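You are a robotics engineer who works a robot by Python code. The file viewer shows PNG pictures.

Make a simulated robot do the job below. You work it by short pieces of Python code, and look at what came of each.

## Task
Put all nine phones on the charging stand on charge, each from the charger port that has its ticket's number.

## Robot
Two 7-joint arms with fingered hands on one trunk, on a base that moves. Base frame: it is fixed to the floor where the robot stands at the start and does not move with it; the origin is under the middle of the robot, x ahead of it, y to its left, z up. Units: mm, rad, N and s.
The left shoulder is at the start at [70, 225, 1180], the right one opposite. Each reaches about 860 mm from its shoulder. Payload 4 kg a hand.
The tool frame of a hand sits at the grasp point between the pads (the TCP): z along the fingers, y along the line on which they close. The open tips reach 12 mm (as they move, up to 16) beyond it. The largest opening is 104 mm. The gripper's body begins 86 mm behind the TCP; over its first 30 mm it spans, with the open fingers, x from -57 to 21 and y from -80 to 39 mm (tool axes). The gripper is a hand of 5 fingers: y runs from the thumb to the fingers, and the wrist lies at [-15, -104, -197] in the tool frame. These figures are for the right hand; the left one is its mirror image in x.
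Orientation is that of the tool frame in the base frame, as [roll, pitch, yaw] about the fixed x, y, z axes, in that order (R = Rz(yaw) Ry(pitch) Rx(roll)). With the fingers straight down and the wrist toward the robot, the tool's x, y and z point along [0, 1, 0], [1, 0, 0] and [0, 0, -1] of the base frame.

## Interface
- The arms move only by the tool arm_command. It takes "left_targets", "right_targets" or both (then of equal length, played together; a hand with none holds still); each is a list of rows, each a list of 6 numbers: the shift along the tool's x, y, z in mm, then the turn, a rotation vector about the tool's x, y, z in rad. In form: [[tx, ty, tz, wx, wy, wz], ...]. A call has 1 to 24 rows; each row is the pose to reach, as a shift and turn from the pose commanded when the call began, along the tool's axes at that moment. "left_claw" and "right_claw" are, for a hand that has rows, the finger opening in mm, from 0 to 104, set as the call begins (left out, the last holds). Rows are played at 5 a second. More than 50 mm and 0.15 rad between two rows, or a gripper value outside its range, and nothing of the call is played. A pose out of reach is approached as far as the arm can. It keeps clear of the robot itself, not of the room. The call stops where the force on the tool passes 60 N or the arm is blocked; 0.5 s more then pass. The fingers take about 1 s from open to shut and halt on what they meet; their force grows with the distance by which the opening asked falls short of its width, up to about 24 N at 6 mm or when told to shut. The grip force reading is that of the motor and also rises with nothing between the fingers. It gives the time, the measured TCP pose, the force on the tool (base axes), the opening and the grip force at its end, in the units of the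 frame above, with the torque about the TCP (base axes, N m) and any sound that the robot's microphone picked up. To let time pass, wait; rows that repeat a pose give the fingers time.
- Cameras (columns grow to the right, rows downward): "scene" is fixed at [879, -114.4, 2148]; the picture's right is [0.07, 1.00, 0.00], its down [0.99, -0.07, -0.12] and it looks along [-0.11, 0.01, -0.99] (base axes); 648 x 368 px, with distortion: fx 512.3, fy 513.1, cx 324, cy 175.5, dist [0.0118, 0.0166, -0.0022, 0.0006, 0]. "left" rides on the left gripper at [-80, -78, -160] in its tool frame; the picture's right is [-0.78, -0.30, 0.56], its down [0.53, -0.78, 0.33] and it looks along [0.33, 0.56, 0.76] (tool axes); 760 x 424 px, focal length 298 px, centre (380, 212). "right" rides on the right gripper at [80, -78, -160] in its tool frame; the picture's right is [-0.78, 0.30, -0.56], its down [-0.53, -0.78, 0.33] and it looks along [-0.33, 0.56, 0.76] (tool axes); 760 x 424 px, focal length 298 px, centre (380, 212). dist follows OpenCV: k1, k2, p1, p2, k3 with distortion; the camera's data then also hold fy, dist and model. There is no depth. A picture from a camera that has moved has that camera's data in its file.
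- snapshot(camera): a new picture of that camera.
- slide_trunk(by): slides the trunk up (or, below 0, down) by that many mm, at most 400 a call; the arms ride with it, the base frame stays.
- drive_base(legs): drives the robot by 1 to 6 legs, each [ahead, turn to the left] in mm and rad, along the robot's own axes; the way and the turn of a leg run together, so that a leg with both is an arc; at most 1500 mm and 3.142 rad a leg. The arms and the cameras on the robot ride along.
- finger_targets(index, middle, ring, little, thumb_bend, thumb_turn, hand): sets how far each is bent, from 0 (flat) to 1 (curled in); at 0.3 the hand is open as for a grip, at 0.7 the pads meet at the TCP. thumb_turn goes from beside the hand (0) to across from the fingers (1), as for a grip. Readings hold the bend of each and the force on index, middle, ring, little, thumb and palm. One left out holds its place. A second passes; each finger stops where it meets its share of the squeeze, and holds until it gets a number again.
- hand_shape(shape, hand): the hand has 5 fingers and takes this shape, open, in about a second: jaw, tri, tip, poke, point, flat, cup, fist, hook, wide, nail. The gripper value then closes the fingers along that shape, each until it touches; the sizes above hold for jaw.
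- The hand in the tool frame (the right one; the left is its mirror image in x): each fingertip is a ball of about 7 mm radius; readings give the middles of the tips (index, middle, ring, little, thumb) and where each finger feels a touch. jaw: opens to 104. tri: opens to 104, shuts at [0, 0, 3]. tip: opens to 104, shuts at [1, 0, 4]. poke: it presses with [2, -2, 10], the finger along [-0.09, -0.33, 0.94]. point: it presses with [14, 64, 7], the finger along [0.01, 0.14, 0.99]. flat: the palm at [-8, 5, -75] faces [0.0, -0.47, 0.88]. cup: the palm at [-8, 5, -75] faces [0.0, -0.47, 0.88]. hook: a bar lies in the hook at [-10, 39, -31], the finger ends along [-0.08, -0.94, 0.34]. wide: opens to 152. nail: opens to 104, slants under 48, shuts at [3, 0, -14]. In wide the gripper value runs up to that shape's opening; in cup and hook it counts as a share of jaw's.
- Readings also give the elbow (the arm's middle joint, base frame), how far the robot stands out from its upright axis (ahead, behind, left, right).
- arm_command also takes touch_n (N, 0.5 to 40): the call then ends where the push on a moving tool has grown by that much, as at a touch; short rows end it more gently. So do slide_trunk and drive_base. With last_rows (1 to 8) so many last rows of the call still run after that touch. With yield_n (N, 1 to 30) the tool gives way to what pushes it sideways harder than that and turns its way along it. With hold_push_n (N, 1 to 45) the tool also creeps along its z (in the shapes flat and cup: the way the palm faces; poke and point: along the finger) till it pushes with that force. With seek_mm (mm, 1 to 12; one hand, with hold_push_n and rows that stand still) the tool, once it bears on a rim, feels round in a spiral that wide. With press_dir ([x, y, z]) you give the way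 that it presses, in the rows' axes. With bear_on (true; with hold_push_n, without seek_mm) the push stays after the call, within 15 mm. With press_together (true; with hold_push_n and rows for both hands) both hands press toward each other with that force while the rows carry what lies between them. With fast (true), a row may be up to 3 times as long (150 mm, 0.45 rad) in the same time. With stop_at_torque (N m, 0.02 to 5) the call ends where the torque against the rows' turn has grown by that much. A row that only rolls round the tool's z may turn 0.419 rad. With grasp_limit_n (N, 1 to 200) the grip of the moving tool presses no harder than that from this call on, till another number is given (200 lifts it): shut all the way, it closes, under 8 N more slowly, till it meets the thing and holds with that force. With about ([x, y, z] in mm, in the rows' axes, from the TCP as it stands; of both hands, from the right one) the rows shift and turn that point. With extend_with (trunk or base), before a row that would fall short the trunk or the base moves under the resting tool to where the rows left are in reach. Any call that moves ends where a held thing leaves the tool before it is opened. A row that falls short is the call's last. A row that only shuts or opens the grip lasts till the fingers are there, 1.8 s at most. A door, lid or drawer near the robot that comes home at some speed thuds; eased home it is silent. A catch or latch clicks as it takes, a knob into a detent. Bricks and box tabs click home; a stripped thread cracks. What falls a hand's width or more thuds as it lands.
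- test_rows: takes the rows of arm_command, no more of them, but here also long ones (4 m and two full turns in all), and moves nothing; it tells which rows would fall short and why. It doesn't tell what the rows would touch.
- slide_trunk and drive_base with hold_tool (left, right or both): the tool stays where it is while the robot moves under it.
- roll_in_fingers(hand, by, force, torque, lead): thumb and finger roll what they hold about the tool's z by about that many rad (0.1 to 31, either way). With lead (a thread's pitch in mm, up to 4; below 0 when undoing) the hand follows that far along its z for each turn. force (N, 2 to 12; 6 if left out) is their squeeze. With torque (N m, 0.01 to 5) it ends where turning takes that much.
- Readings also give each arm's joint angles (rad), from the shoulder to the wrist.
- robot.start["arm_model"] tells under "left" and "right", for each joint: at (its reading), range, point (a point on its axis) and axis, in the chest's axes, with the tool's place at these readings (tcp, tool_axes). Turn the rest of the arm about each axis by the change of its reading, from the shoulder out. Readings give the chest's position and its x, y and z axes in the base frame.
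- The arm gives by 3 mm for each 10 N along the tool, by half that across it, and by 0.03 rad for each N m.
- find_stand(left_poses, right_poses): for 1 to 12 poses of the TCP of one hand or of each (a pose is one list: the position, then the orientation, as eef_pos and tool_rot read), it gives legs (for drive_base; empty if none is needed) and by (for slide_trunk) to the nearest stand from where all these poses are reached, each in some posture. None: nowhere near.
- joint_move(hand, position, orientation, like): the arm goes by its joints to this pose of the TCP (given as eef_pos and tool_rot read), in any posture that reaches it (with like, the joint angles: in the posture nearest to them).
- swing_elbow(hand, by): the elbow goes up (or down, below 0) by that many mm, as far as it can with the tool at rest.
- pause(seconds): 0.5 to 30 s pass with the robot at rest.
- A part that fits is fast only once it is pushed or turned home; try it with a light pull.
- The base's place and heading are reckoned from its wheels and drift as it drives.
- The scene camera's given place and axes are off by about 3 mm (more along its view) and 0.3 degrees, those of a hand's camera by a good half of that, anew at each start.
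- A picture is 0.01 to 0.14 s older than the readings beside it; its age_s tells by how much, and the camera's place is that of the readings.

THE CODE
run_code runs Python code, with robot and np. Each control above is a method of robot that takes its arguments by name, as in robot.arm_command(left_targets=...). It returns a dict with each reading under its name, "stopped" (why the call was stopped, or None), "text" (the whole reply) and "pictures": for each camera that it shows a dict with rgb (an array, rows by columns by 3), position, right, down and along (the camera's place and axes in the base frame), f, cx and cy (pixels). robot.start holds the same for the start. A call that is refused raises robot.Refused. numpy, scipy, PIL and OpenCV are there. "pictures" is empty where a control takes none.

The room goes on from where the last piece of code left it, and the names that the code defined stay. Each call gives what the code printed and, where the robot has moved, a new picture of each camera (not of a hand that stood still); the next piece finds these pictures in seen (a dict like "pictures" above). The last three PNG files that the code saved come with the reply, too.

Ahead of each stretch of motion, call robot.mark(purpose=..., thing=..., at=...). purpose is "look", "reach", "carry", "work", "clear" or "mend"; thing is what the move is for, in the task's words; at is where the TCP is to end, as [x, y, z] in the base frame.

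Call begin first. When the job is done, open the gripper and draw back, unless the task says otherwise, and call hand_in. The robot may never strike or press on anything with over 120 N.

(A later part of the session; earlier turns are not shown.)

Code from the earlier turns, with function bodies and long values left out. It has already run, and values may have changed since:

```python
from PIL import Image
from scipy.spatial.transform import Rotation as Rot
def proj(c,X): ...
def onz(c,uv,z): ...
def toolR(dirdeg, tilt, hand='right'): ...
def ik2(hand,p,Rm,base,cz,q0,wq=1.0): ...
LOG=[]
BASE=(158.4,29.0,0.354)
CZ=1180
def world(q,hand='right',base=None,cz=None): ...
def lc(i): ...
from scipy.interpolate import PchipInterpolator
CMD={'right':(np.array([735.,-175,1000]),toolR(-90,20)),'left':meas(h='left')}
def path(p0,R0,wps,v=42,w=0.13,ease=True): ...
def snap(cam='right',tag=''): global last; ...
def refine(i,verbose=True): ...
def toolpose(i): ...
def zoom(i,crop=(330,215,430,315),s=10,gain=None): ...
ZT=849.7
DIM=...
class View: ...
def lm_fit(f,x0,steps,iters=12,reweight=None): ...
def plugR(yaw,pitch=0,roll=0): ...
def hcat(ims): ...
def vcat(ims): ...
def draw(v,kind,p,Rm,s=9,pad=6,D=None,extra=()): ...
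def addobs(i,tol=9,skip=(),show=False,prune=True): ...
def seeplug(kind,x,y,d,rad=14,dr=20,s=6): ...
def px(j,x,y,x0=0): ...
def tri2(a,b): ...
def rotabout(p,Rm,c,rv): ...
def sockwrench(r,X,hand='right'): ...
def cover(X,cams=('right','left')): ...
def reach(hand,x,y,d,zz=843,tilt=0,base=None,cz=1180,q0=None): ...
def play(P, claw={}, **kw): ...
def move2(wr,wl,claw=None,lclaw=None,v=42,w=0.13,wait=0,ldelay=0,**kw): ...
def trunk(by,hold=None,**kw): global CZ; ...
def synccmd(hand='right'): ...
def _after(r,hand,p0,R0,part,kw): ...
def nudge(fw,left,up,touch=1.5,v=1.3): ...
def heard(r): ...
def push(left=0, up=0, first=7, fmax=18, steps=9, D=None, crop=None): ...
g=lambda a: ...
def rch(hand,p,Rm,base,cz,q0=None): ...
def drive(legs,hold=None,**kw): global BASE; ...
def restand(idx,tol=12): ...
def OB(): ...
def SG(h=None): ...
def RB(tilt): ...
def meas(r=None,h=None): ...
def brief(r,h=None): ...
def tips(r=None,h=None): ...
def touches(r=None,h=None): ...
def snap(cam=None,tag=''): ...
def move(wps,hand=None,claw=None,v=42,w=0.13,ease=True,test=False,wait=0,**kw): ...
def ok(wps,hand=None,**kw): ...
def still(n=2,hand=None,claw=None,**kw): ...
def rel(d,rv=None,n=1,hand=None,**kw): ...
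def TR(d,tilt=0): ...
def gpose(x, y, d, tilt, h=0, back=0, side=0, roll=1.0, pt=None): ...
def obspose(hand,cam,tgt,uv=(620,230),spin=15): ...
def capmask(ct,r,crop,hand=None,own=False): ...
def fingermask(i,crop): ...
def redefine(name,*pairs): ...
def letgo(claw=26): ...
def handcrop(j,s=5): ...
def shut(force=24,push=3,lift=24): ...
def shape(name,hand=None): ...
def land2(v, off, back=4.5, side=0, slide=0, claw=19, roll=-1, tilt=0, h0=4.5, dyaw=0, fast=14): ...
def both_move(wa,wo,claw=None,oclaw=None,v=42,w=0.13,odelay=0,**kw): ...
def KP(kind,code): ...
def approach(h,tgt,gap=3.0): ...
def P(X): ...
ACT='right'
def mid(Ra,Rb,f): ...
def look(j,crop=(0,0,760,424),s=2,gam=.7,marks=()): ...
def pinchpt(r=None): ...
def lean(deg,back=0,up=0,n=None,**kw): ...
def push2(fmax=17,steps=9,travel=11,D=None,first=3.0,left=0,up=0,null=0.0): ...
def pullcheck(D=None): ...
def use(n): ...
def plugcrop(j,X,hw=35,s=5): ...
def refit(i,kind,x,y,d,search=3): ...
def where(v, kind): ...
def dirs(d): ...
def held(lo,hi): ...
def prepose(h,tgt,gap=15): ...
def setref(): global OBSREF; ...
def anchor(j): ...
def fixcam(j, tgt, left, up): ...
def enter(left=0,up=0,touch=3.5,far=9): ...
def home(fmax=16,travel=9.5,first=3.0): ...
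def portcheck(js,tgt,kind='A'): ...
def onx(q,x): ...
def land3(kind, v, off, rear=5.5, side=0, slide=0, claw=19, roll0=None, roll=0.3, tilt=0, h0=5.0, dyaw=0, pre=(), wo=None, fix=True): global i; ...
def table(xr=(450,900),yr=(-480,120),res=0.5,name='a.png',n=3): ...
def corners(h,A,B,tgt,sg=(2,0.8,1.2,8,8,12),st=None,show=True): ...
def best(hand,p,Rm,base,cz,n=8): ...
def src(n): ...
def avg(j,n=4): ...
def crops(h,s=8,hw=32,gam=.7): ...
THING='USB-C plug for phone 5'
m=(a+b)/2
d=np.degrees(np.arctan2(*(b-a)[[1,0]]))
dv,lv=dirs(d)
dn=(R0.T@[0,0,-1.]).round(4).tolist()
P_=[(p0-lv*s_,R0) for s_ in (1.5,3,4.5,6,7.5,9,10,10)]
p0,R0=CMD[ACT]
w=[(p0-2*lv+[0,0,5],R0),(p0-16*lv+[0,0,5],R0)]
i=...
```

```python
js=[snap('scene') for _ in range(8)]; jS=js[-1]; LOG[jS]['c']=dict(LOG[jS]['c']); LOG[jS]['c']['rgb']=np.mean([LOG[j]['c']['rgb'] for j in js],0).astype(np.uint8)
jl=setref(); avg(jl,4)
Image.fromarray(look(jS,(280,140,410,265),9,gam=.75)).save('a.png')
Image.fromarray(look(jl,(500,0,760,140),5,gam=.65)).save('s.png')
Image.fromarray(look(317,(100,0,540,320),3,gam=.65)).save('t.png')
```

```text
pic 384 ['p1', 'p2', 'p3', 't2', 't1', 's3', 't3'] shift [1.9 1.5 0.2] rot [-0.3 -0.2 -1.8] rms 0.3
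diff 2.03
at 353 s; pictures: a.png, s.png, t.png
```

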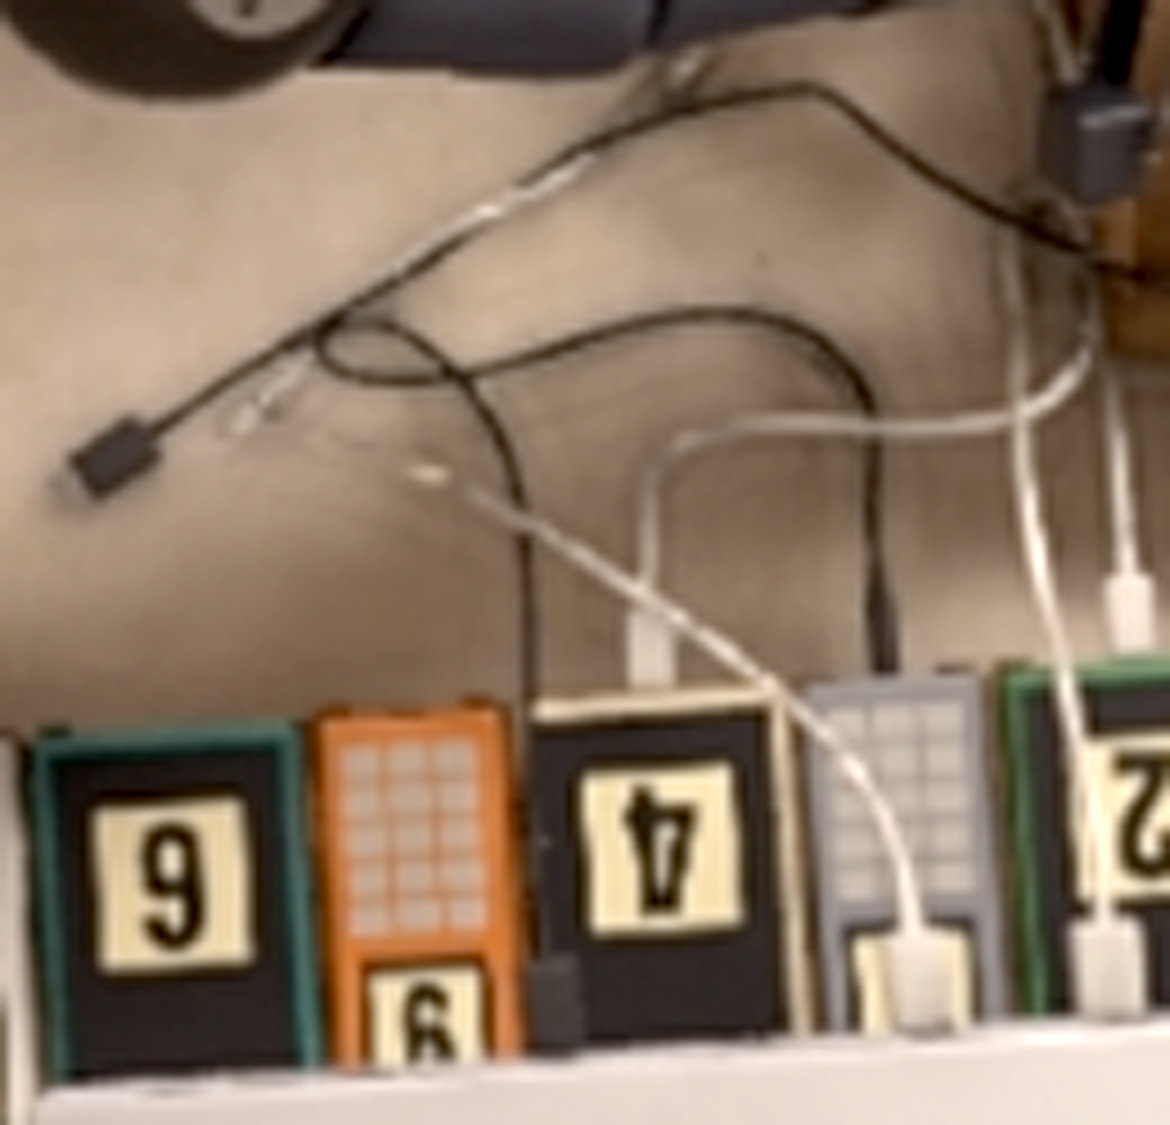

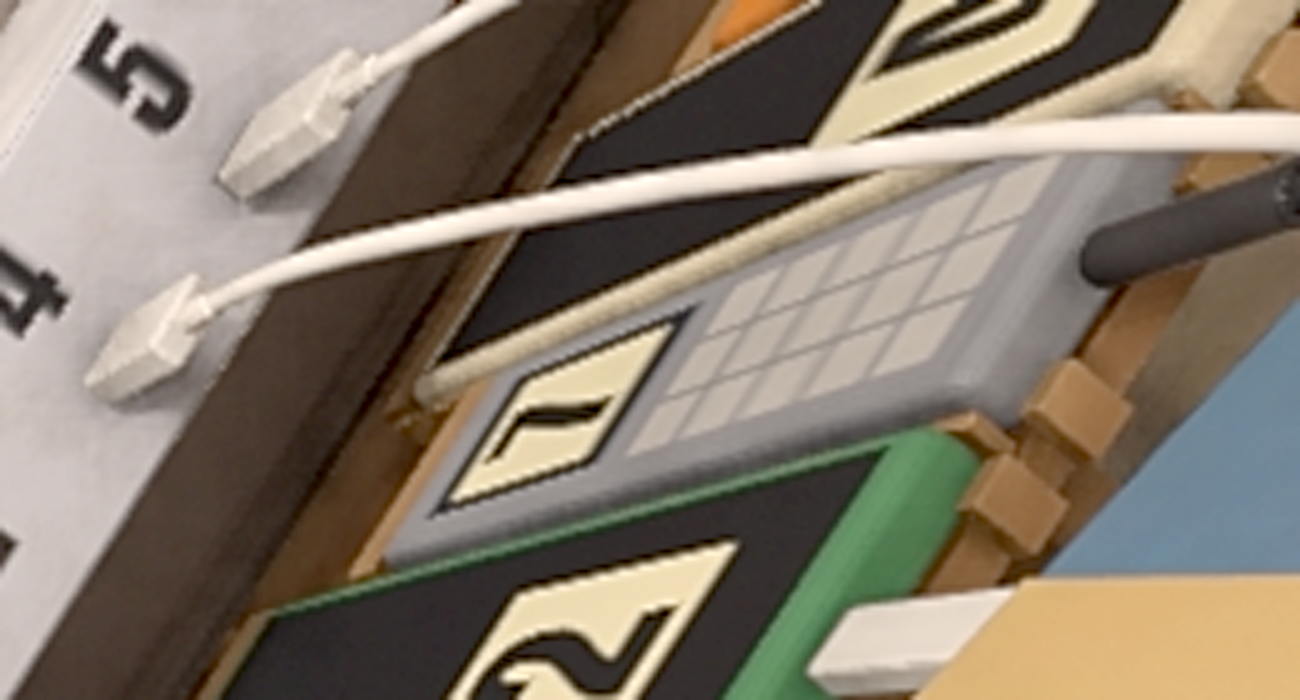

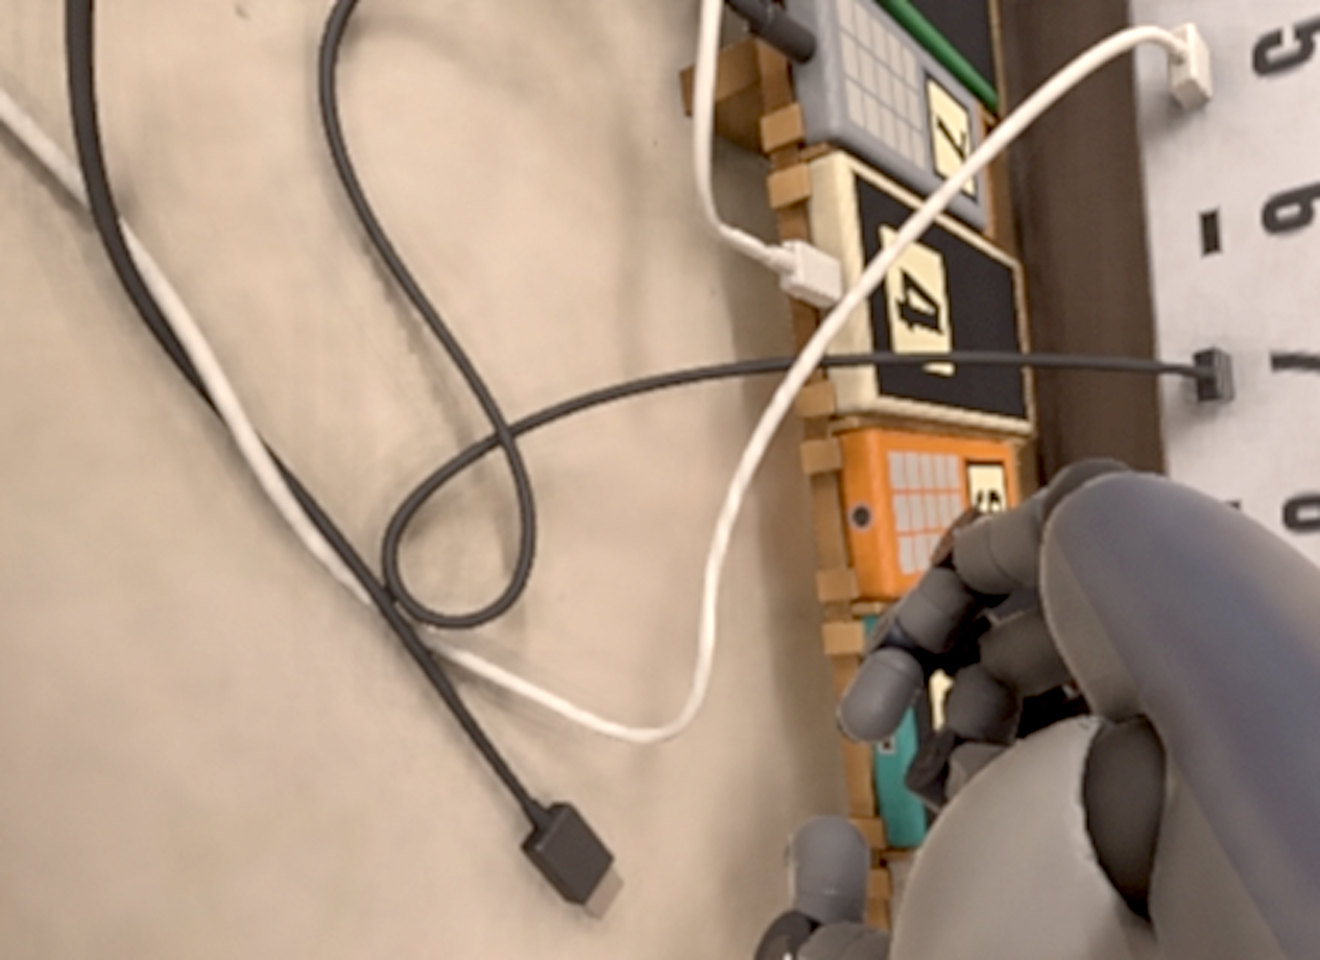

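```python
def fitedge(i,x,y,d,roll=90,s=8):
    c=lc(i); D=DIM['C']
    def pose(u):
        a=np.radians(u[3]); return np.array([u[0],u[1],ZT+D['W']/2*abs(np.sin(a))+D['H']/2*abs(np.cos(a))]),plugR(u[2],0,u[3])
    u0=np.array([x,y,d,roll],float); w_=View(i,c,'C',*pose(u0),sig=1.0)
    f=lambda u:np.r_[w_.res('C',*pose(u)).ravel()/14,(u-u0)/[3,3,8,6]]
    u,cost=lm_fit(f,u0,[.25,.25,1.2,2],iters=8); print('edge fit',u,round(cost))
    return u,draw(w_,'C',*pose(u),s=s)
c=lc(i); q=lambda x,y:np.array([340+(x+.5)/8-.5,215+(y+.5)/8-.5])
a=onz(c,q(222,303),ZT+11.2); b=onz(c,q(422,492),ZT+11.2); d=np.degrees(np.arctan2(*(b-a)[[1,0]])); dv,lv=dirs(d); m=(a+b)/2-3.0*lv; print(m,d)
u,im=fitedge(i,m[0],m[1],d); where(u[:3],'C'); where(np.r_[m[:2],d],'C')
Image.fromarray(hcat([im,draw(View(i,c,'C',np.r_[m[:2],ZT+5.7],plugR(d,0,90)),'C',np.r_[m[:2],ZT+5.7],plugR(d,0,90),s=8)])).save('s.png')
print('hand dir',round(np.degrees(np.arctan2(*(-SG()*toolpose(i)[1][[1,0],0]))),1))
```

```text
[606.38  26.65 860.9 ] 139.9758687708992
edge fit [605.91  26.22 137.75 109.9 ] 385
pads from rear, side, height [ 8.   0.9 20.7]
pads from rear, side, height [ 8.1  1.6 20.7]
hand dir 152.5
at 353 s; pictures: s.png
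```

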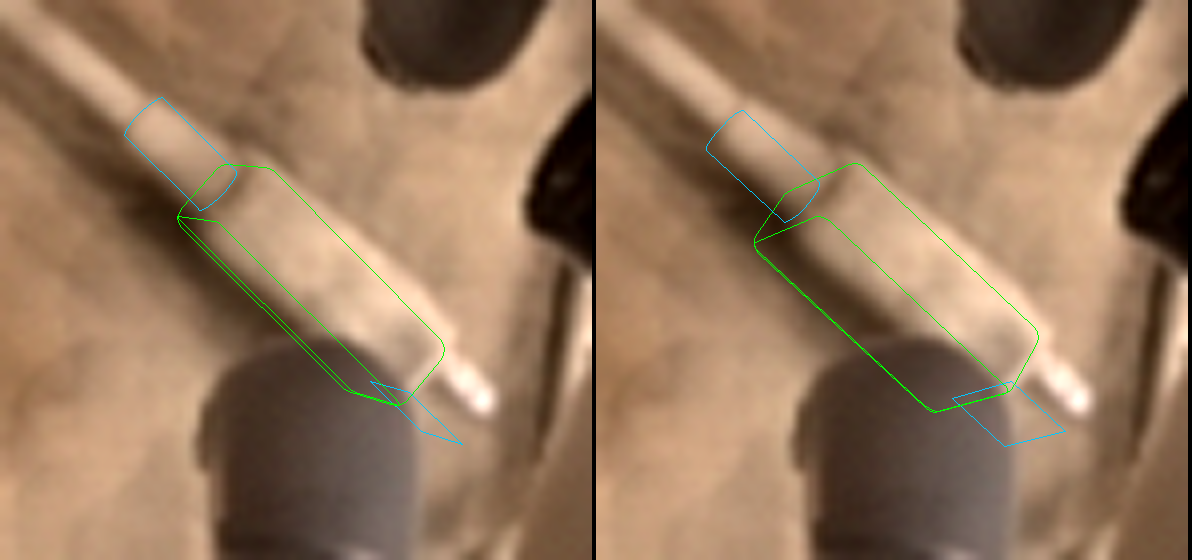

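```python
ims=[]
for ro in (120,135,150):
    u,im=fitedge(i,605.5,25.5,141,ro,s=7); where(u[:3],'C'); ims.append(im)
Image.fromarray(hcat(ims)).save('s.png')
```

```text
edge fit [605.6   25.75 139.23 120.19] 365
pads from rear, side, height [ 8.1  0.4 20.7]
edge fit [605.08  25.42 141.35 121.3 ] 358
pads from rear, side, height [ 7.9 -0.1 20.7]
edge fit [603.82  28.19 135.49 161.44] 507
pads from rear, side, height [ 5.1  0.7 20.7]
at 353 s; pictures: s.png
```

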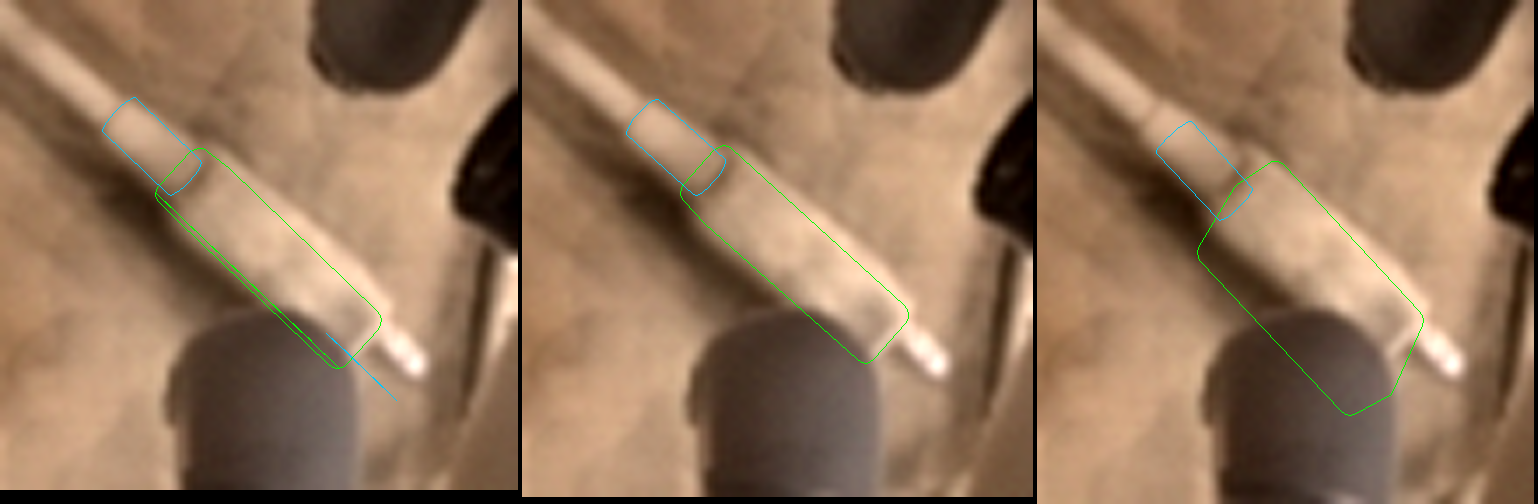

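```python
robot.mark(purpose='work',thing='lay the USB-C plug flat in the pinch',at=[606,22,843])
vv=np.array([604.8,25.2,142.]); dv,lv=dirs(vv[2]); e=where(vv,'C'); p0,R0=CMD[ACT]
R1=Rot.from_euler('z',np.radians(-9.5)).as_matrix()@R0; c0=p0+R0@pinchpt()
p1=c0+dv*(5.8-e[0])+lv*(4.5-e[1])-R1@pinchpt()
w=[(p1+[0,0,1],R1)]
if ok(w+[(p1-5*lv+[0,0,-14],R1)]):
    r=move(w,v=6,w=.07,claw=13); tips()
    i=snap(); addobs(i); refine(i,False); avg(i,3); where(vv,'C')
    Image.fromarray(look(i,(340,225,430,315),8)).save('s.png')
```

```text
pads from rear, side, height [ 7.8 -0.4 20.7]
r t 353.8  pos [603.0, 18.4, 855.6] F [0.4, 0.0, 0.0] w 11.8 ff 0.1 0.0
tips [  2.3  12.7 -13.8] [  3.1 -13.3 -15. ]
diff 3.69
pads from rear, side, height [ 5.8  3.9 19.9]
at 354 s; pictures: scene, right, s.png
```

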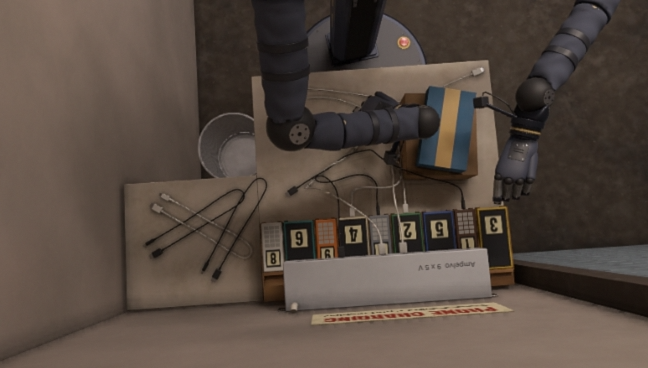

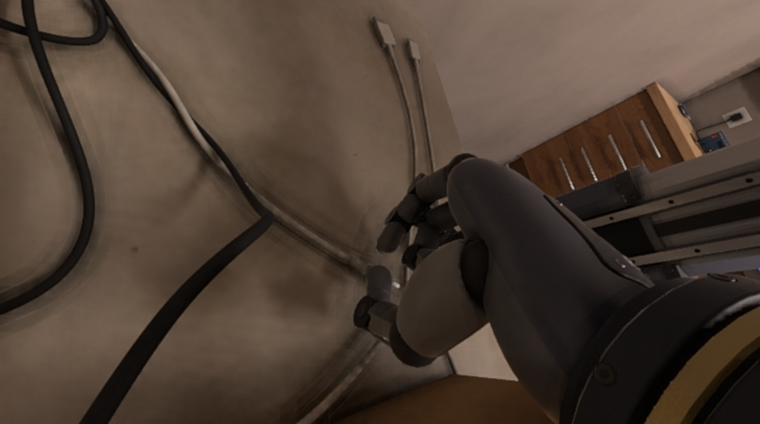

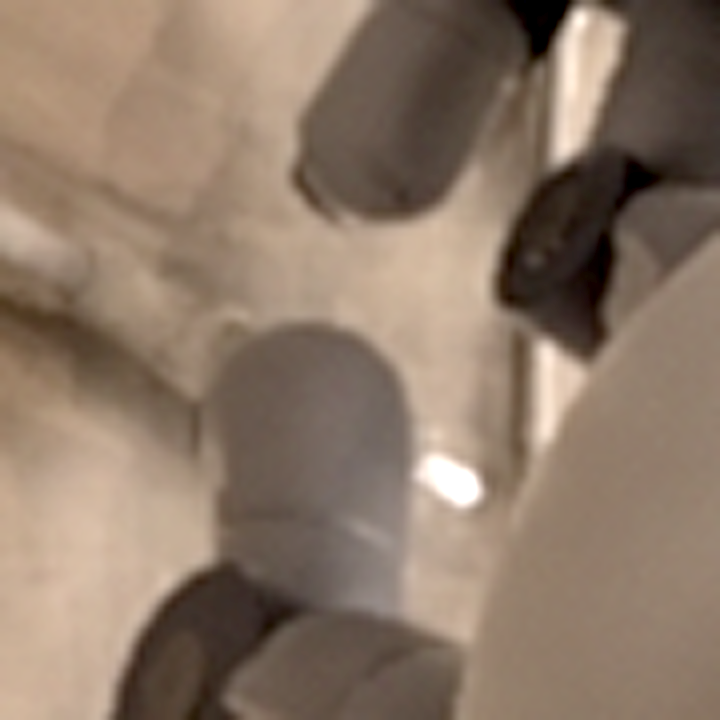

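```python
p0,R0=CMD[ACT]
w=[(p0-lv*a_+[0,0,b_],R0) for a_,b_ in ((0,-2.2),(1.2,-4.5),(2.8,-7),(3.8,-9.5),(4.0,-15))]
r=move(w,v=1.8,ease=False,touch_n=3.0); tips(); touches()
i=snap(); addobs(i); refine(i,False); avg(i,4); where(vv,'C')
Image.fromarray(look(i,(340,225,430,315),9)).save('s.png')
```

```text
r t 355.0 stopped in row 4 touch pos [603.6, 17.8, 854.4] F [0.0, 0.2, -0.5] w 13.2 ff 0.0 0.0
tips [  2.8  13.9 -12.9] [  3.1 -15.1 -14.8]
touch None
diff 5.62
pads from rear, side, height [ 4.2  2.4 17. ]
at 356 s; pictures: scene, s.png
```

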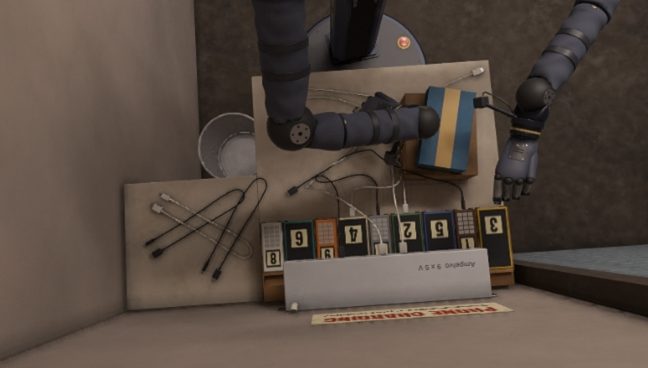

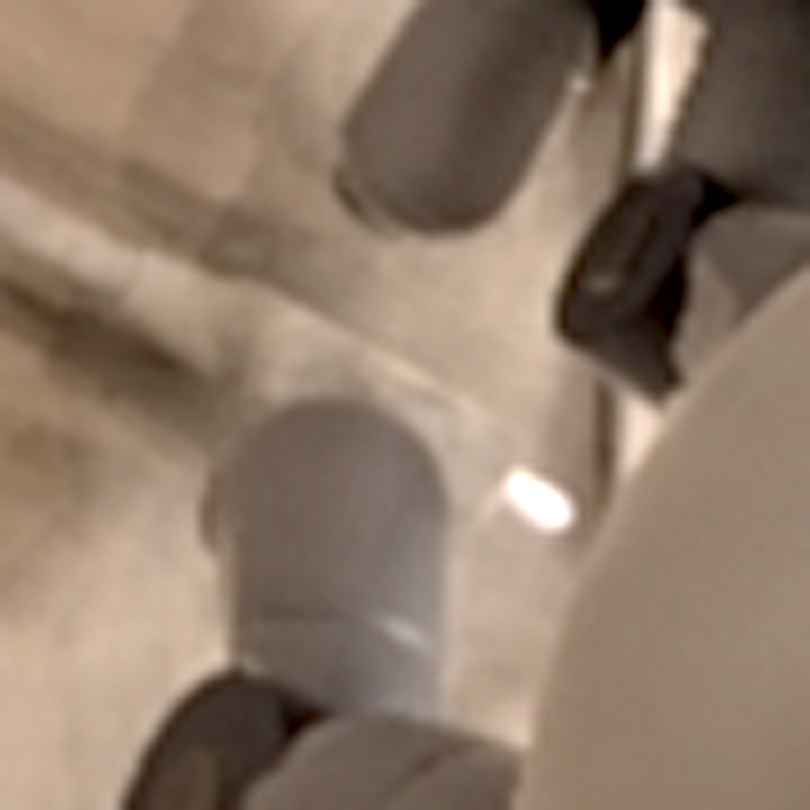

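```python
avg(i,8); ims=[]
for ro in (125,145,165):
    u,im=fitedge(i,604.3,24.5,143,ro,s=7); where(u[:3],'C'); ims.append(im)
g_=zoom(i,(350,240,415,295),12).astype(float); im=(255*np.clip((g_-np.percentile(g_,25))/(np.percentile(g_,97)-np.percentile(g_,25)),0,1)).astype(np.uint8)
Image.fromarray(vcat([hcat(ims),im])).save('s.png')
```

```text
diff 1.34
edge fit [604.14  23.4  143.96 130.01] 1268
pads from rear, side, height [ 4.8  0.7 17. ]
edge fit [603.15  26.52 138.01 150.61] 1334
pads from rear, side, height [ 1.9  1.8 17. ]
edge fit [603.14  26.62 138.5  150.72] 1316
pads from rear, side, height [ 1.9  1.9 17. ]
at 356 s; pictures: s.png
```

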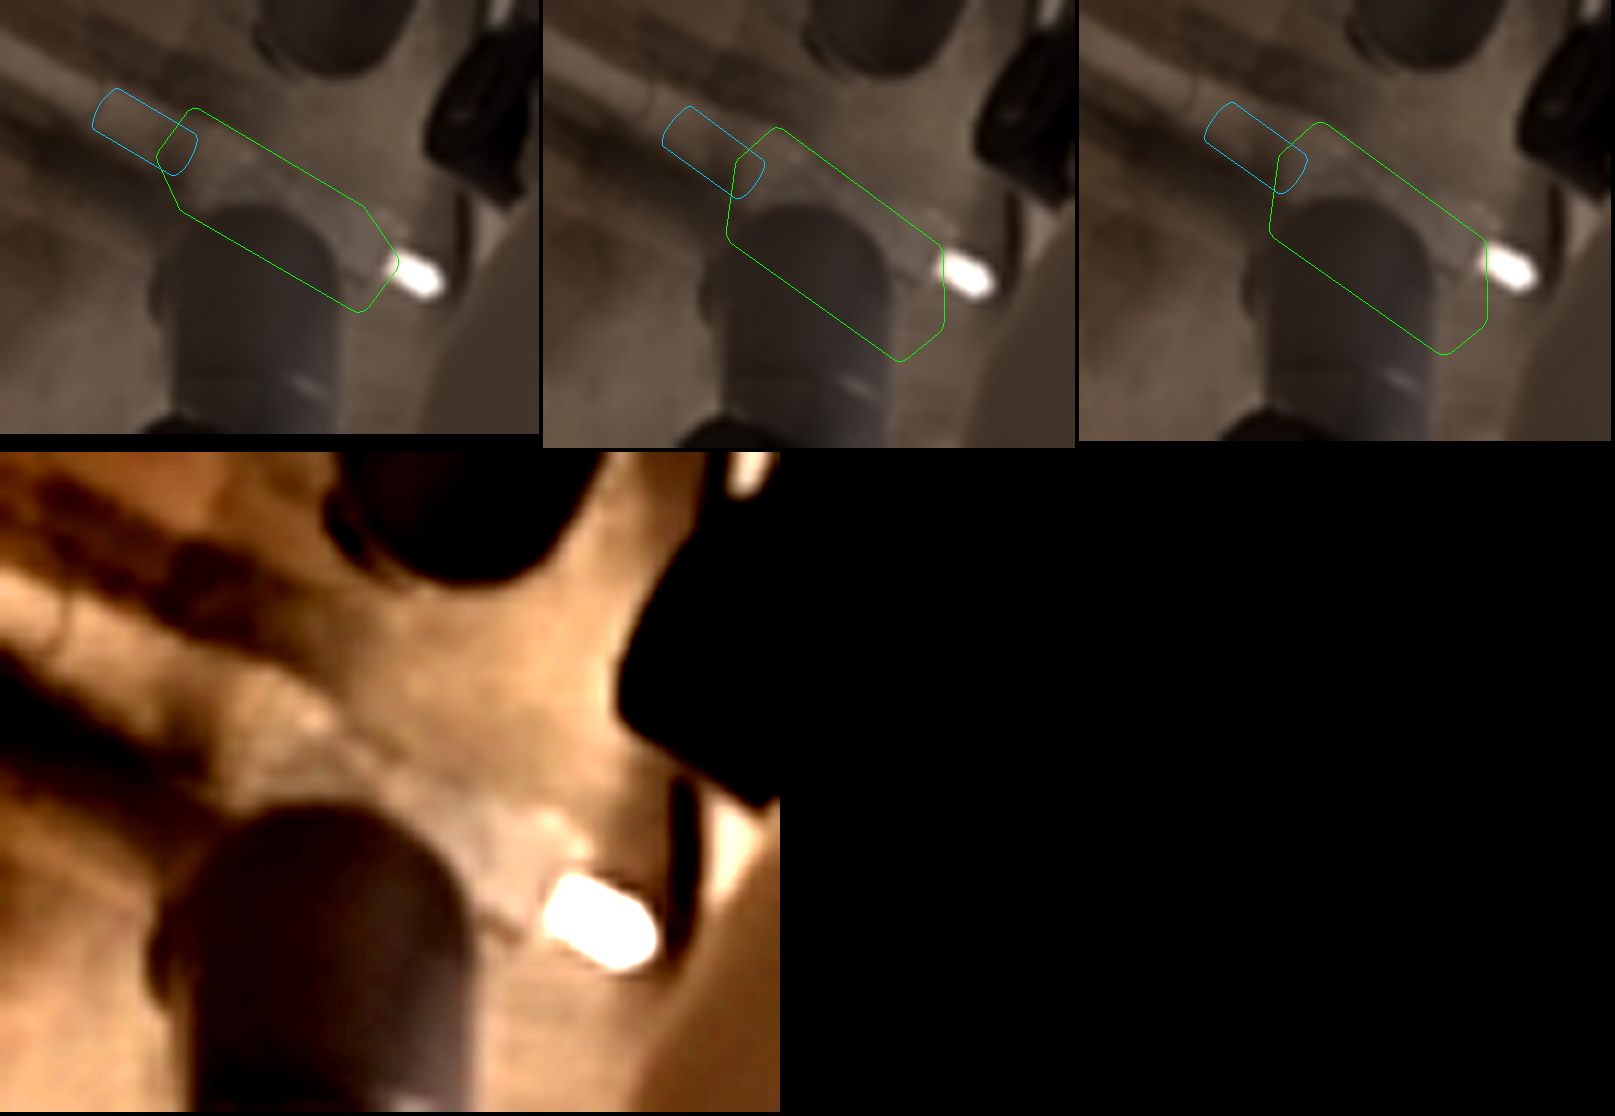

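```python
c=lc(i); q=lambda x,y:np.array([350+(x+.5)/12-.5,240+(y-452+.5)/12-.5])
for zz in (11.3,12.8):
    a=onz(c,q(270,665),ZT+zz); b=onz(c,q(590,845),ZT+zz); e_=onz(c,q(520,940),ZT+zz); print(a,b,e_,np.degrees(np.arctan2(*(b-a)[[1,0]])),np.linalg.norm(b-a),np.linalg.norm(b-e_))
    pv,Rv=toolpose(i); print([(Rv.T@(x-pv)).round(1) for x in (a,b,e_)])
print(last['right_fingertips'],last['right_bend'])
ims=[]
for ro in (90,105,120):
    u,im=fitedge(i,603.5,22,143,ro,s=7); where(u[:3],'C'); ims.append(im)
Image.fromarray(hcat(ims)).save('s.png')
```

```text
[611.39  15.75 861.  ] [593.92  27.75 861.  ] [599.92  31.72 861.  ] 145.53557813596467 21.199278330198688 7.20553502252796
[array([ 7.5,  0.5, -8.1]), array([-13.7,   1.4,  -8.1]), array([-11.2,  -5.4,  -8.1])]
[612.43  15.95 862.5 ] [595.13  27.82 862.5 ] [601.08  31.76 862.5 ] 145.5355781359646 20.987366624017046 7.133507230034543
[array([ 8.2, -0.3, -9.6]), array([-12.7,   0.6,  -9.6]), array([-10.3,  -6.1,  -9.6])]
[[2.8, 13.9, -12.9], [-8.6, -3.7, -47.2], [-25.3, -6.8, -54.8], [-35.8, -7.9, -62.4], [3.1, -15.1, -14.8]] [0.73, 0.93, 0.95, 0.96, 0.5, 1.0]
edge fit [603.93  22.39 146.11 117.15] 573
pads from rear, side, height [ 5.2  0.  17. ]
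edge fit [604.18  22.6  145.41 112.76] 505
pads from rear, side, height [ 5.3  0.3 17. ]
edge fit [604.18  22.59 145.37 112.61] 460
pads from rear, side, height [ 5.3  0.2 17. ]
at 356 s; pictures: s.png
```

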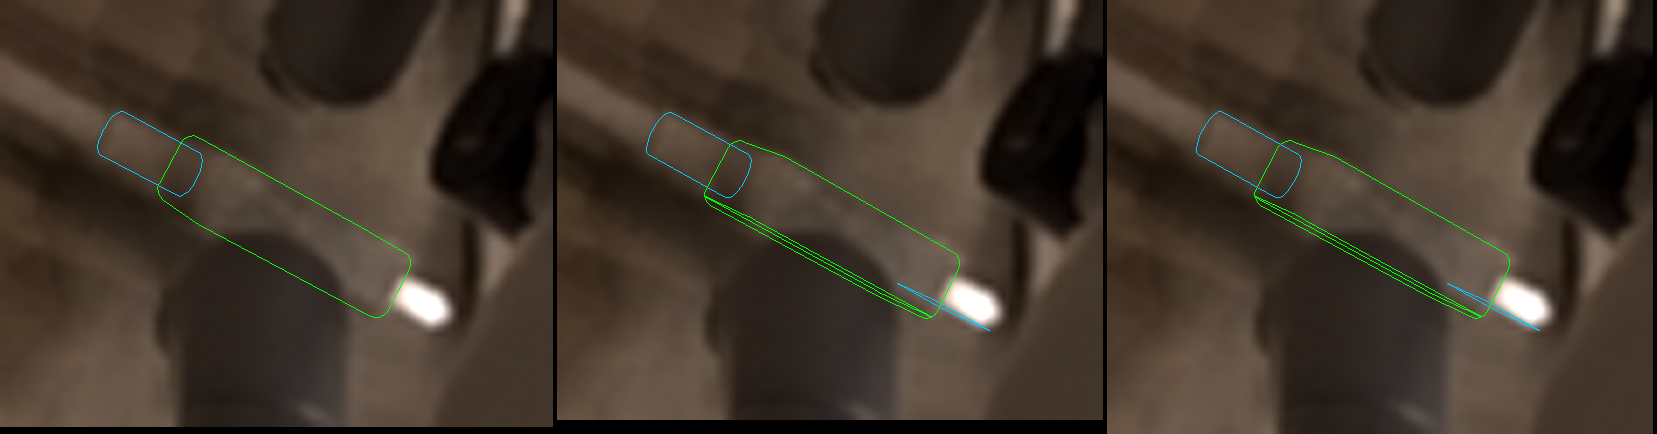

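```python
addobs(jS); refine(jS)
cS=lc(jS); c3=lc(317)
S_=np.array([(915,925),(910,885),(897,835),(860,772),(780,690),(680,615),(525,520),(425,470)],float); S_=(S_+.5)/9-.5+[280,140]
C3=np.array([(1180,48),(1160,36),(1140,35),(1115,43),(1090,58),(1040,98),(1000,135),(930,205),(850,300),(812,355),(770,420),(735,495),(712,570)],float); C3=(C3+.5)/3-.5+[100,0]
tt=np.linspace(0,len(C3)-1,600); CC=PchipInterpolator(np.arange(len(C3)),C3)(tt)
CORD=[]
for uv in S_:
    zs=np.arange(880,1010,.25); Xs=np.array([onz(cS,uv,z_) for z_ in zs]); pr=np.array([proj(c3,X_) for X_ in Xs])
    D_=np.linalg.norm(pr[:,None]-CC[None],axis=2).min(1); k=D_.argmin(); CORD.append(Xs[k]); print(Xs[k].round(1),D_[k].round(2))
CORD=np.array(CORD)
Image.fromarray(look(jl,(500,0,700,100),6,gam=.65,marks=list(CORD))).save('s.png')
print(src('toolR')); print(last['left_joint angles'],last['left_fingertips'])
```

```text
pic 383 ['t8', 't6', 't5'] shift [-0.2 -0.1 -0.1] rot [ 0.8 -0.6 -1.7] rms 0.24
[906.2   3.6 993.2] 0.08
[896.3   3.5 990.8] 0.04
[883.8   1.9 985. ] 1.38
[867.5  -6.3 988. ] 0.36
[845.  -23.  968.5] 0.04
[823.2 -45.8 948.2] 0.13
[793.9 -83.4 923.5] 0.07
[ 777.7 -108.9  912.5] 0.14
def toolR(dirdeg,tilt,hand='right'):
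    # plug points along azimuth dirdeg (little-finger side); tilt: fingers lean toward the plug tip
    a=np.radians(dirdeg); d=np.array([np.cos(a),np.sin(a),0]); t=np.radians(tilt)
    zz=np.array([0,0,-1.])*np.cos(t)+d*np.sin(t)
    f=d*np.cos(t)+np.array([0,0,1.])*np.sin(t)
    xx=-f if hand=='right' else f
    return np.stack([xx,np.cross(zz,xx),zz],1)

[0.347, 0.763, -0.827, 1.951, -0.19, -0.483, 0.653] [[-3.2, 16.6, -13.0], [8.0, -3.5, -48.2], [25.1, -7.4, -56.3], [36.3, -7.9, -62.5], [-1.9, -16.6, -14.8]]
at 356 s; pictures: s.png
```

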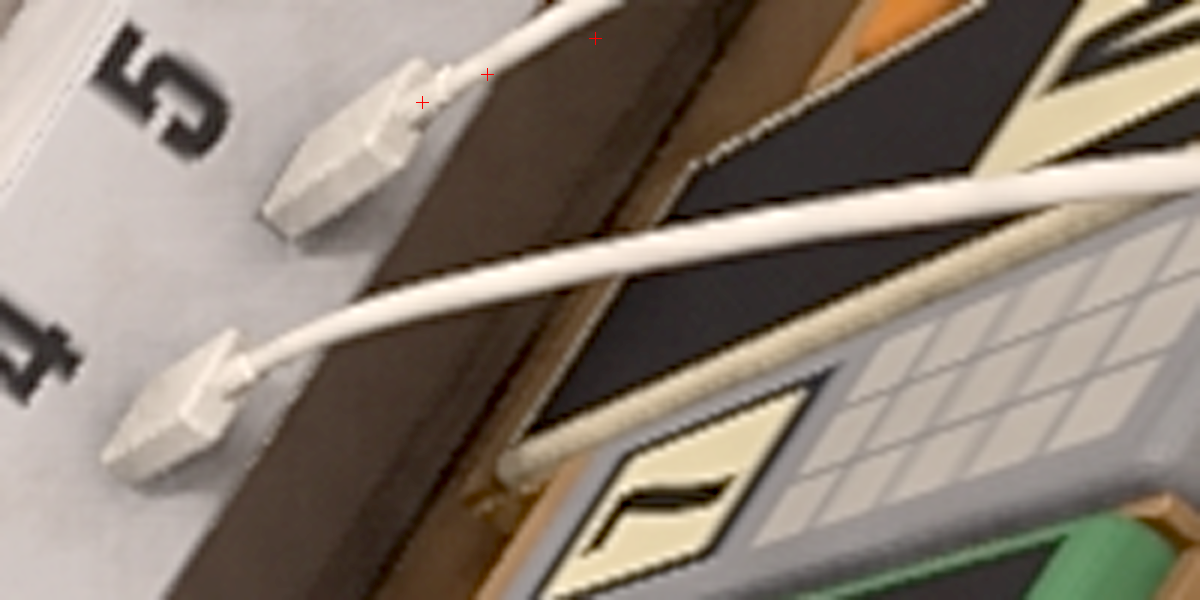

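```python
PC=np.array([864,-8.5,984.]); TC=np.array([-.75,-.48,-.45]); TC/=np.linalg.norm(TC); PL=np.array([-2.6,0,-13.5])
def cordpose(ang,dirdeg=30,tilt=8,lift=0,P=None):
    Rm=Rot.from_rotvec(np.radians(ang)*TC).as_matrix()@toolR(dirdeg,tilt,'left'); return (PC if P is None else P)-Rm@(PL+[0,0,lift]),Rm
pr,Rr,ptsR=world(np.array(last['right_joint angles']),'right'); camr=pr+Rr@[80,-78,-160]
def sd(X,a,b): t=np.clip((X-a)@(b-a)/((b-a)@(b-a)),0,1); return np.linalg.norm(X-a-t*(b-a))
print(ptsR[3].round(),ptsR[5].round(),camr.round())
q=np.array(last['left_joint angles'])
for ang in (-35,-20,0,20,35):
    p_,R_=cordpose(ang); q,e,pts=ik2('left',p_,R_,BASE,CZ,q); cam=p_+R_@[-80,-78,-160]
    kn=[p_+R_@np.array(x) for x in ([40,10,-35],[58,0,-60],[58,30,-110],[-3,45,-25],[-3,-40,-25])]
    print(ang,'e',round(e,1),'wrist',pts[5].round(),'cam',cam.round(),'cam-forearm',round(sd(cam,ptsR[3],ptsR[5])),'wrist-forearm',round(sd(pts[5],ptsR[3],ptsR[5])),'cam-cam',round(np.linalg.norm(cam-camr)),'elbow',pts[3].round(),[k.round().astype(int).tolist() for k in kn])
```

```text
[ 669. -168. 1184.] [ 652.  112. 1050.] [ 713.   35. 1013.]
-35 e 9.9 wrist [ 844.  -15. 1197.] cam [ 792.  -85. 1134.] cam-forearm 128 wrist-forearm 198 cam-cam 188 elbow [ 623.  192. 1263.] [[907, 3, 1004], [920, 8, 1033], [951, -34, 1060], [895, -41, 970], [841, 9, 1014]]
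-20 e 0.0 wrist [ 829.   18. 1191.] cam [ 767.  -45. 1135.] cam-forearm 105 wrist-forearm 190 cam-cam 155 elbow [ 621.  246. 1230.] [[906, 2, 1007], [916, 12, 1036], [937, -27, 1074], [892, -46, 981], [840, 17, 1007]]
0 e 0.0 wrist [ 805.   78. 1168.] cam [ 741.   11. 1118.] cam-forearm 84 wrist-forearm 174 cam-cam 112 elbow [ 602.  312. 1191.] [[903, 2, 1011], [910, 18, 1038], [919, -11, 1088], [885, -48, 995], [842, 25, 995]]
20 e 0.0 wrist [ 795.  132. 1128.] cam [ 728.   62. 1084.] cam-forearm 73 wrist-forearm 162 cam-cam 78 elbow [ 569.  343. 1154.] [[900, 4, 1014], [906, 26, 1038], [902, 10, 1094], [876, -46, 1008], [847, 30, 983]]
35 e 0.0 wrist [ 798.  164. 1088.] cam [ 728.   95. 1050.] cam-forearm 75 wrist-forearm 159 cam-cam 72 elbow [ 538.  332. 1119.] [[898, 6, 1016], [904, 31, 1036], [892, 27, 1093], [868, -42, 1016], [852, 30, 973]]
at 356 s; pictures: none, as the robot has not moved
```

```python
PC=np.array([862,-10,982.5])
def clear(poses):
    out=[]
    for p_,R_ in poses:
        cam=p_+R_@[-80,-78,-160]; wr=p_+R_@[15,-104,-197]
        out.append([sd(cam,ptsR[3],ptsR[5]),sd(wr,ptsR[3],ptsR[5]),np.linalg.norm(cam-camr),sd(cam,ptsR[5],pr)])
    return np.min(out,0).round()
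DD,TT=20,5
for ang in (-28,-10,10,28):
    p_,R_=cordpose(ang,DD,TT); q,e,pts=ik2('left',p_,R_,BASE,CZ,q)
    kn=[p_+R_@np.array(x) for x in ([40,10,-35],[58,0,-60],[58,30,-110],[-3,45,-25],[-3,-40,-25])]
    print(ang,round(e,1),clear([(p_,R_)]),[k.round().astype(int).tolist() for k in kn])
ph,Rh=cordpose(-25,DD,TT,lift=32); pa,Ra=cordpose(-25,DD,TT)
wl=[(np.array([868,200,1060.]),toolR(5,18,'left')),(np.array([862,80,1055.]),cordpose(-8,DD,TT)[1]),(ph,Rh)]
print(clear(path(*CMD['left'],wl)),ph,ok(wl+[(pa,Ra),cordpose(0,DD,TT),cordpose(30,DD,TT)],'left'))
for p_,R_ in path(*CMD['left'],wl): print(p_.round(),(p_+R_@[58,0,-60]).round(),(p_+R_@[-80,-78,-160]).round())
```

```text
-28 0.0 [125. 218. 171. 228.] [[907, -4, 999], [923, 4, 1027], [947, -38, 1060], [886, -49, 974], [845, 16, 1010]]
-10 0.0 [106. 203. 134. 174.] [[905, -5, 1005], [918, 7, 1032], [930, -28, 1077], [880, -53, 987], [845, 24, 1000]]
10 0.0 [ 92. 190. 100. 120.] [[902, -5, 1010], [912, 12, 1036], [912, -11, 1089], [872, -52, 1000], [849, 29, 988]]
28 0.0 [ 88. 183.  89.  91.] [[898, -3, 1015], [908, 18, 1037], [897, 9, 1094], [862, -47, 1011], [855, 31, 977]]
[129. 229. 195. 129.] [867.21 -15.03 999.72] True
[ 831.  260. 1040.] [ 816.  309. 1105.] [ 645.  234. 1092.]
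[ 839.  258. 1044.] [ 832.  304. 1113.] [ 654.  247. 1104.]
[ 847.  254. 1049.] [ 847.  297. 1120.] [ 664.  258. 1117.]
[ 853.  249. 1052.] [ 861.  287. 1126.] [ 675.  266. 1129.]
[ 858.  242. 1055.] [ 873.  274. 1130.] [ 686.  272. 1141.]
[ 862.  234. 1057.] [ 883.  260. 1134.] [ 698.  275. 1153.]
[ 865.  224. 1059.] [ 892.  243. 1135.] [ 710.  276. 1165.]
[ 867.  213. 1060.] [ 899.  225. 1136.] [ 722.  273. 1176.]
[ 868.  201. 1060.] [ 904.  205. 1135.] [ 735.  267. 1186.]
[ 867.  180. 1060.] [ 908.  186. 1132.] [ 739.  234. 1197.]
[ 865.  144. 1059.] [ 911.  153. 1128.] [ 743.  184. 1206.]
[ 863.  104. 1057.] [ 913.  116. 1122.] [ 750.  131. 1214.]
[ 862.   66. 1052.] [ 916.   80. 1115.] [ 759.   77. 1218.]
[ 864.   31. 1035.] [ 920.   42. 1095.] [ 770.   22. 1206.]
[ 866.   -1. 1011.] [ 925.    8. 1070.] [ 781.  -27. 1185.]
[ 867.  -15. 1000.] [ 927.   -7. 1057.] [ 787.  -48. 1174.]
at 356 s; pictures: scene
```

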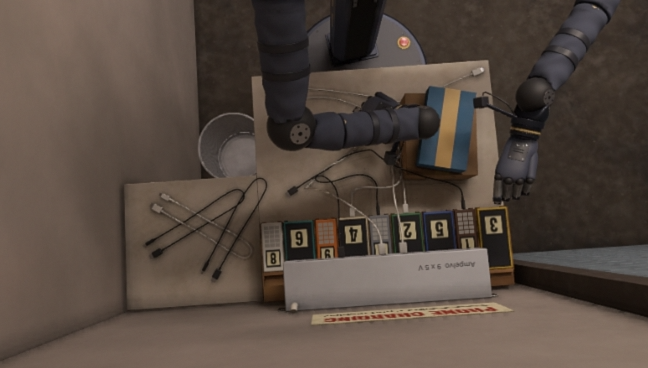

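```python
PC=np.array([857,-13.5,978.5]); DD,TT=20,7
ph,Rh=cordpose(-25,DD,TT,lift=22); pa,Ra=cordpose(-25,DD,TT)
wl=[(np.array([865,200,1055.]),toolR(5,18,'left')),(np.array([858,75,1045.]),cordpose(-8,DD,TT)[1]),(ph,Rh)]
p0,R0=CMD['right']; wr=[(p0+[0,0,5]-3*lv,R0)]
robot.mark(purpose='mend',thing='untwist the cord for phone 5 so that its USB-C plug lies flat',at=pa.round().tolist())
print(clear([cordpose(30,DD,TT)]))
if ok(wl+[(pa,Ra),cordpose(0,DD,TT),cordpose(30,DD,TT)],'left') and ok(wr):
    r=both_move(wr,wl,claw=21,oclaw=22)
    jl=snap('left'); addobs(jl); refine(jl); pv,Rv=toolpose(jl); print('off',pv-CMD['left'][0])
    Image.fromarray(look(jl,(280,170,480,370),5,marks=list(CORD)+[PC])).save('s.png')
```

```text
[ 80. 170.  78.  82.]
r t 360.1  pos [605.6, 20.6, 858.1] F [0.0, -0.4, -0.3] w 20.2 ff 0.0 0.0
l t 360.1  pos [862.3, -11.1, 983.9] F [-0.5, 0.0, -0.2] w 21.6 ff 0.1 0.0
pic 402 ['p8', 'p9', 't6'] shift [ 0.6  0.7 -0.3] rot [ 1.2  0.8 -0.9] rms 0.23
off [ 4.84  4.93 -2.9 ]
at 360 s; pictures: scene, right, left, s.png
```

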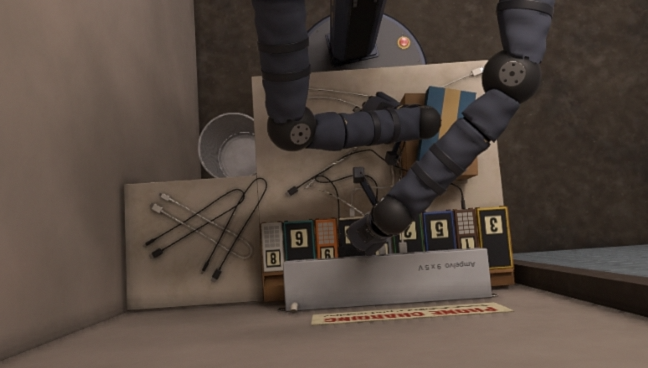

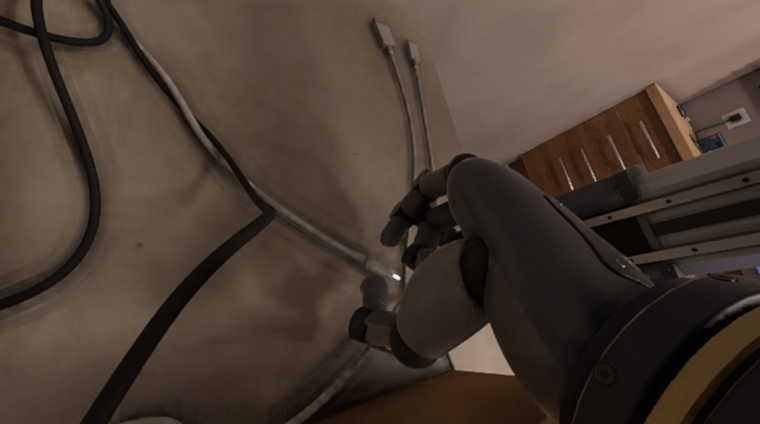

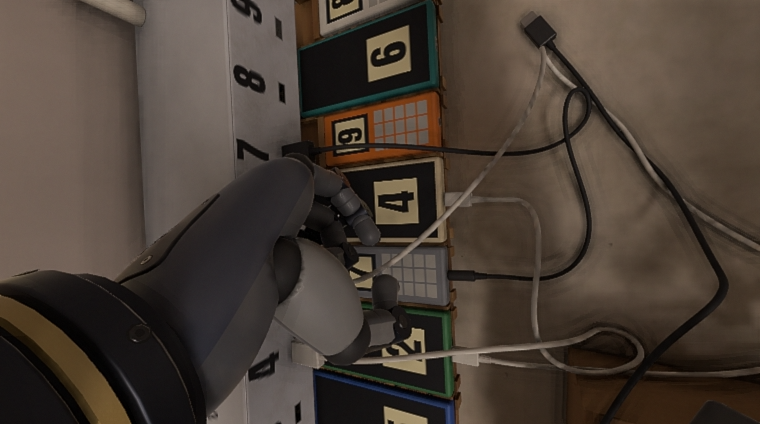

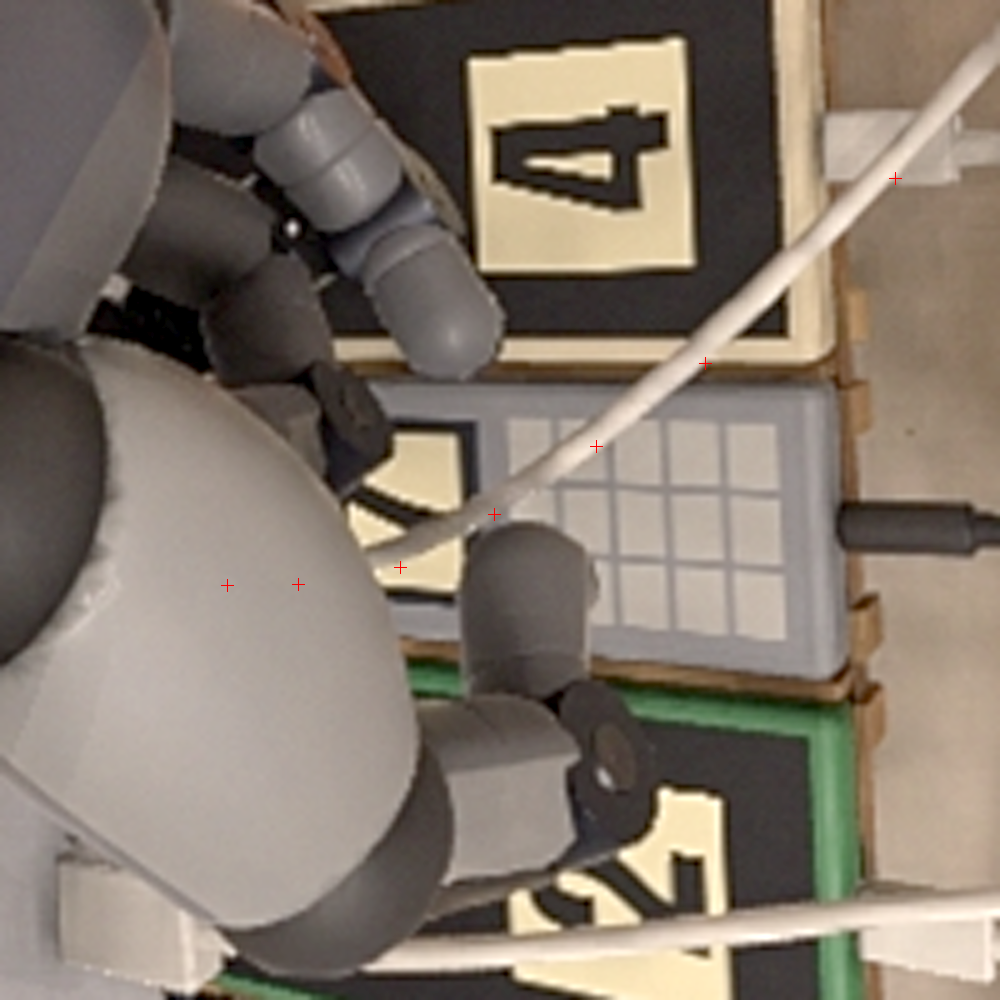

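```python
offL=pv-CMD['left'][0]; PCc=PC+[0,-0.7,0]
pa,Ra=cordpose(-25,DD,TT,P=PCc)
r=move([(pa-offL-8*Ra[:,2],Ra),(pa-offL,Ra)],hand='left',v=8,touch_n=2.5)
jl=snap('left'); addobs(jl); refine(jl); pv,Rv=toolpose(jl); print('cord in tool',Rv.T@(PCc-pv))
ims=[look(jl,(330,210,430,310),6,marks=[PCc])]
if not r['stopped'] and abs((Rv.T@(PCc-pv))[2]+13.5)<2.5:
    r=still(1,hand='left',claw=0,grasp_limit_n=9); tips(None,'left'); touches(None,'left')
    jl=snap('left'); ims.append(look(jl,(330,210,430,310),6))
Image.fromarray(hcat(ims)).save('s.png')
```

```text
l t 361.4  pos [854.3, -8.7, 966.7] F [-0.3, -0.7, -0.2] w 21.6 ff 0.0 0.0
pic 403 ['p8', 't6'] shift [ 1.7  0.6 -0.2] rot [ 0.9 -0.1 -0.8] rms 0.2
cord in tool [ -1.69   0.1  -13.13]
l t 362.9  pos [854.5, -8.5, 966.8] F [0.4, 0.2, -1.2] w 0.2 ff 0.1 0.0
tips [ -3.9   3.7 -12.4] [ -1.6 -10.5 -14.3]
touch None
at 363 s; pictures: scene, left, s.png
```

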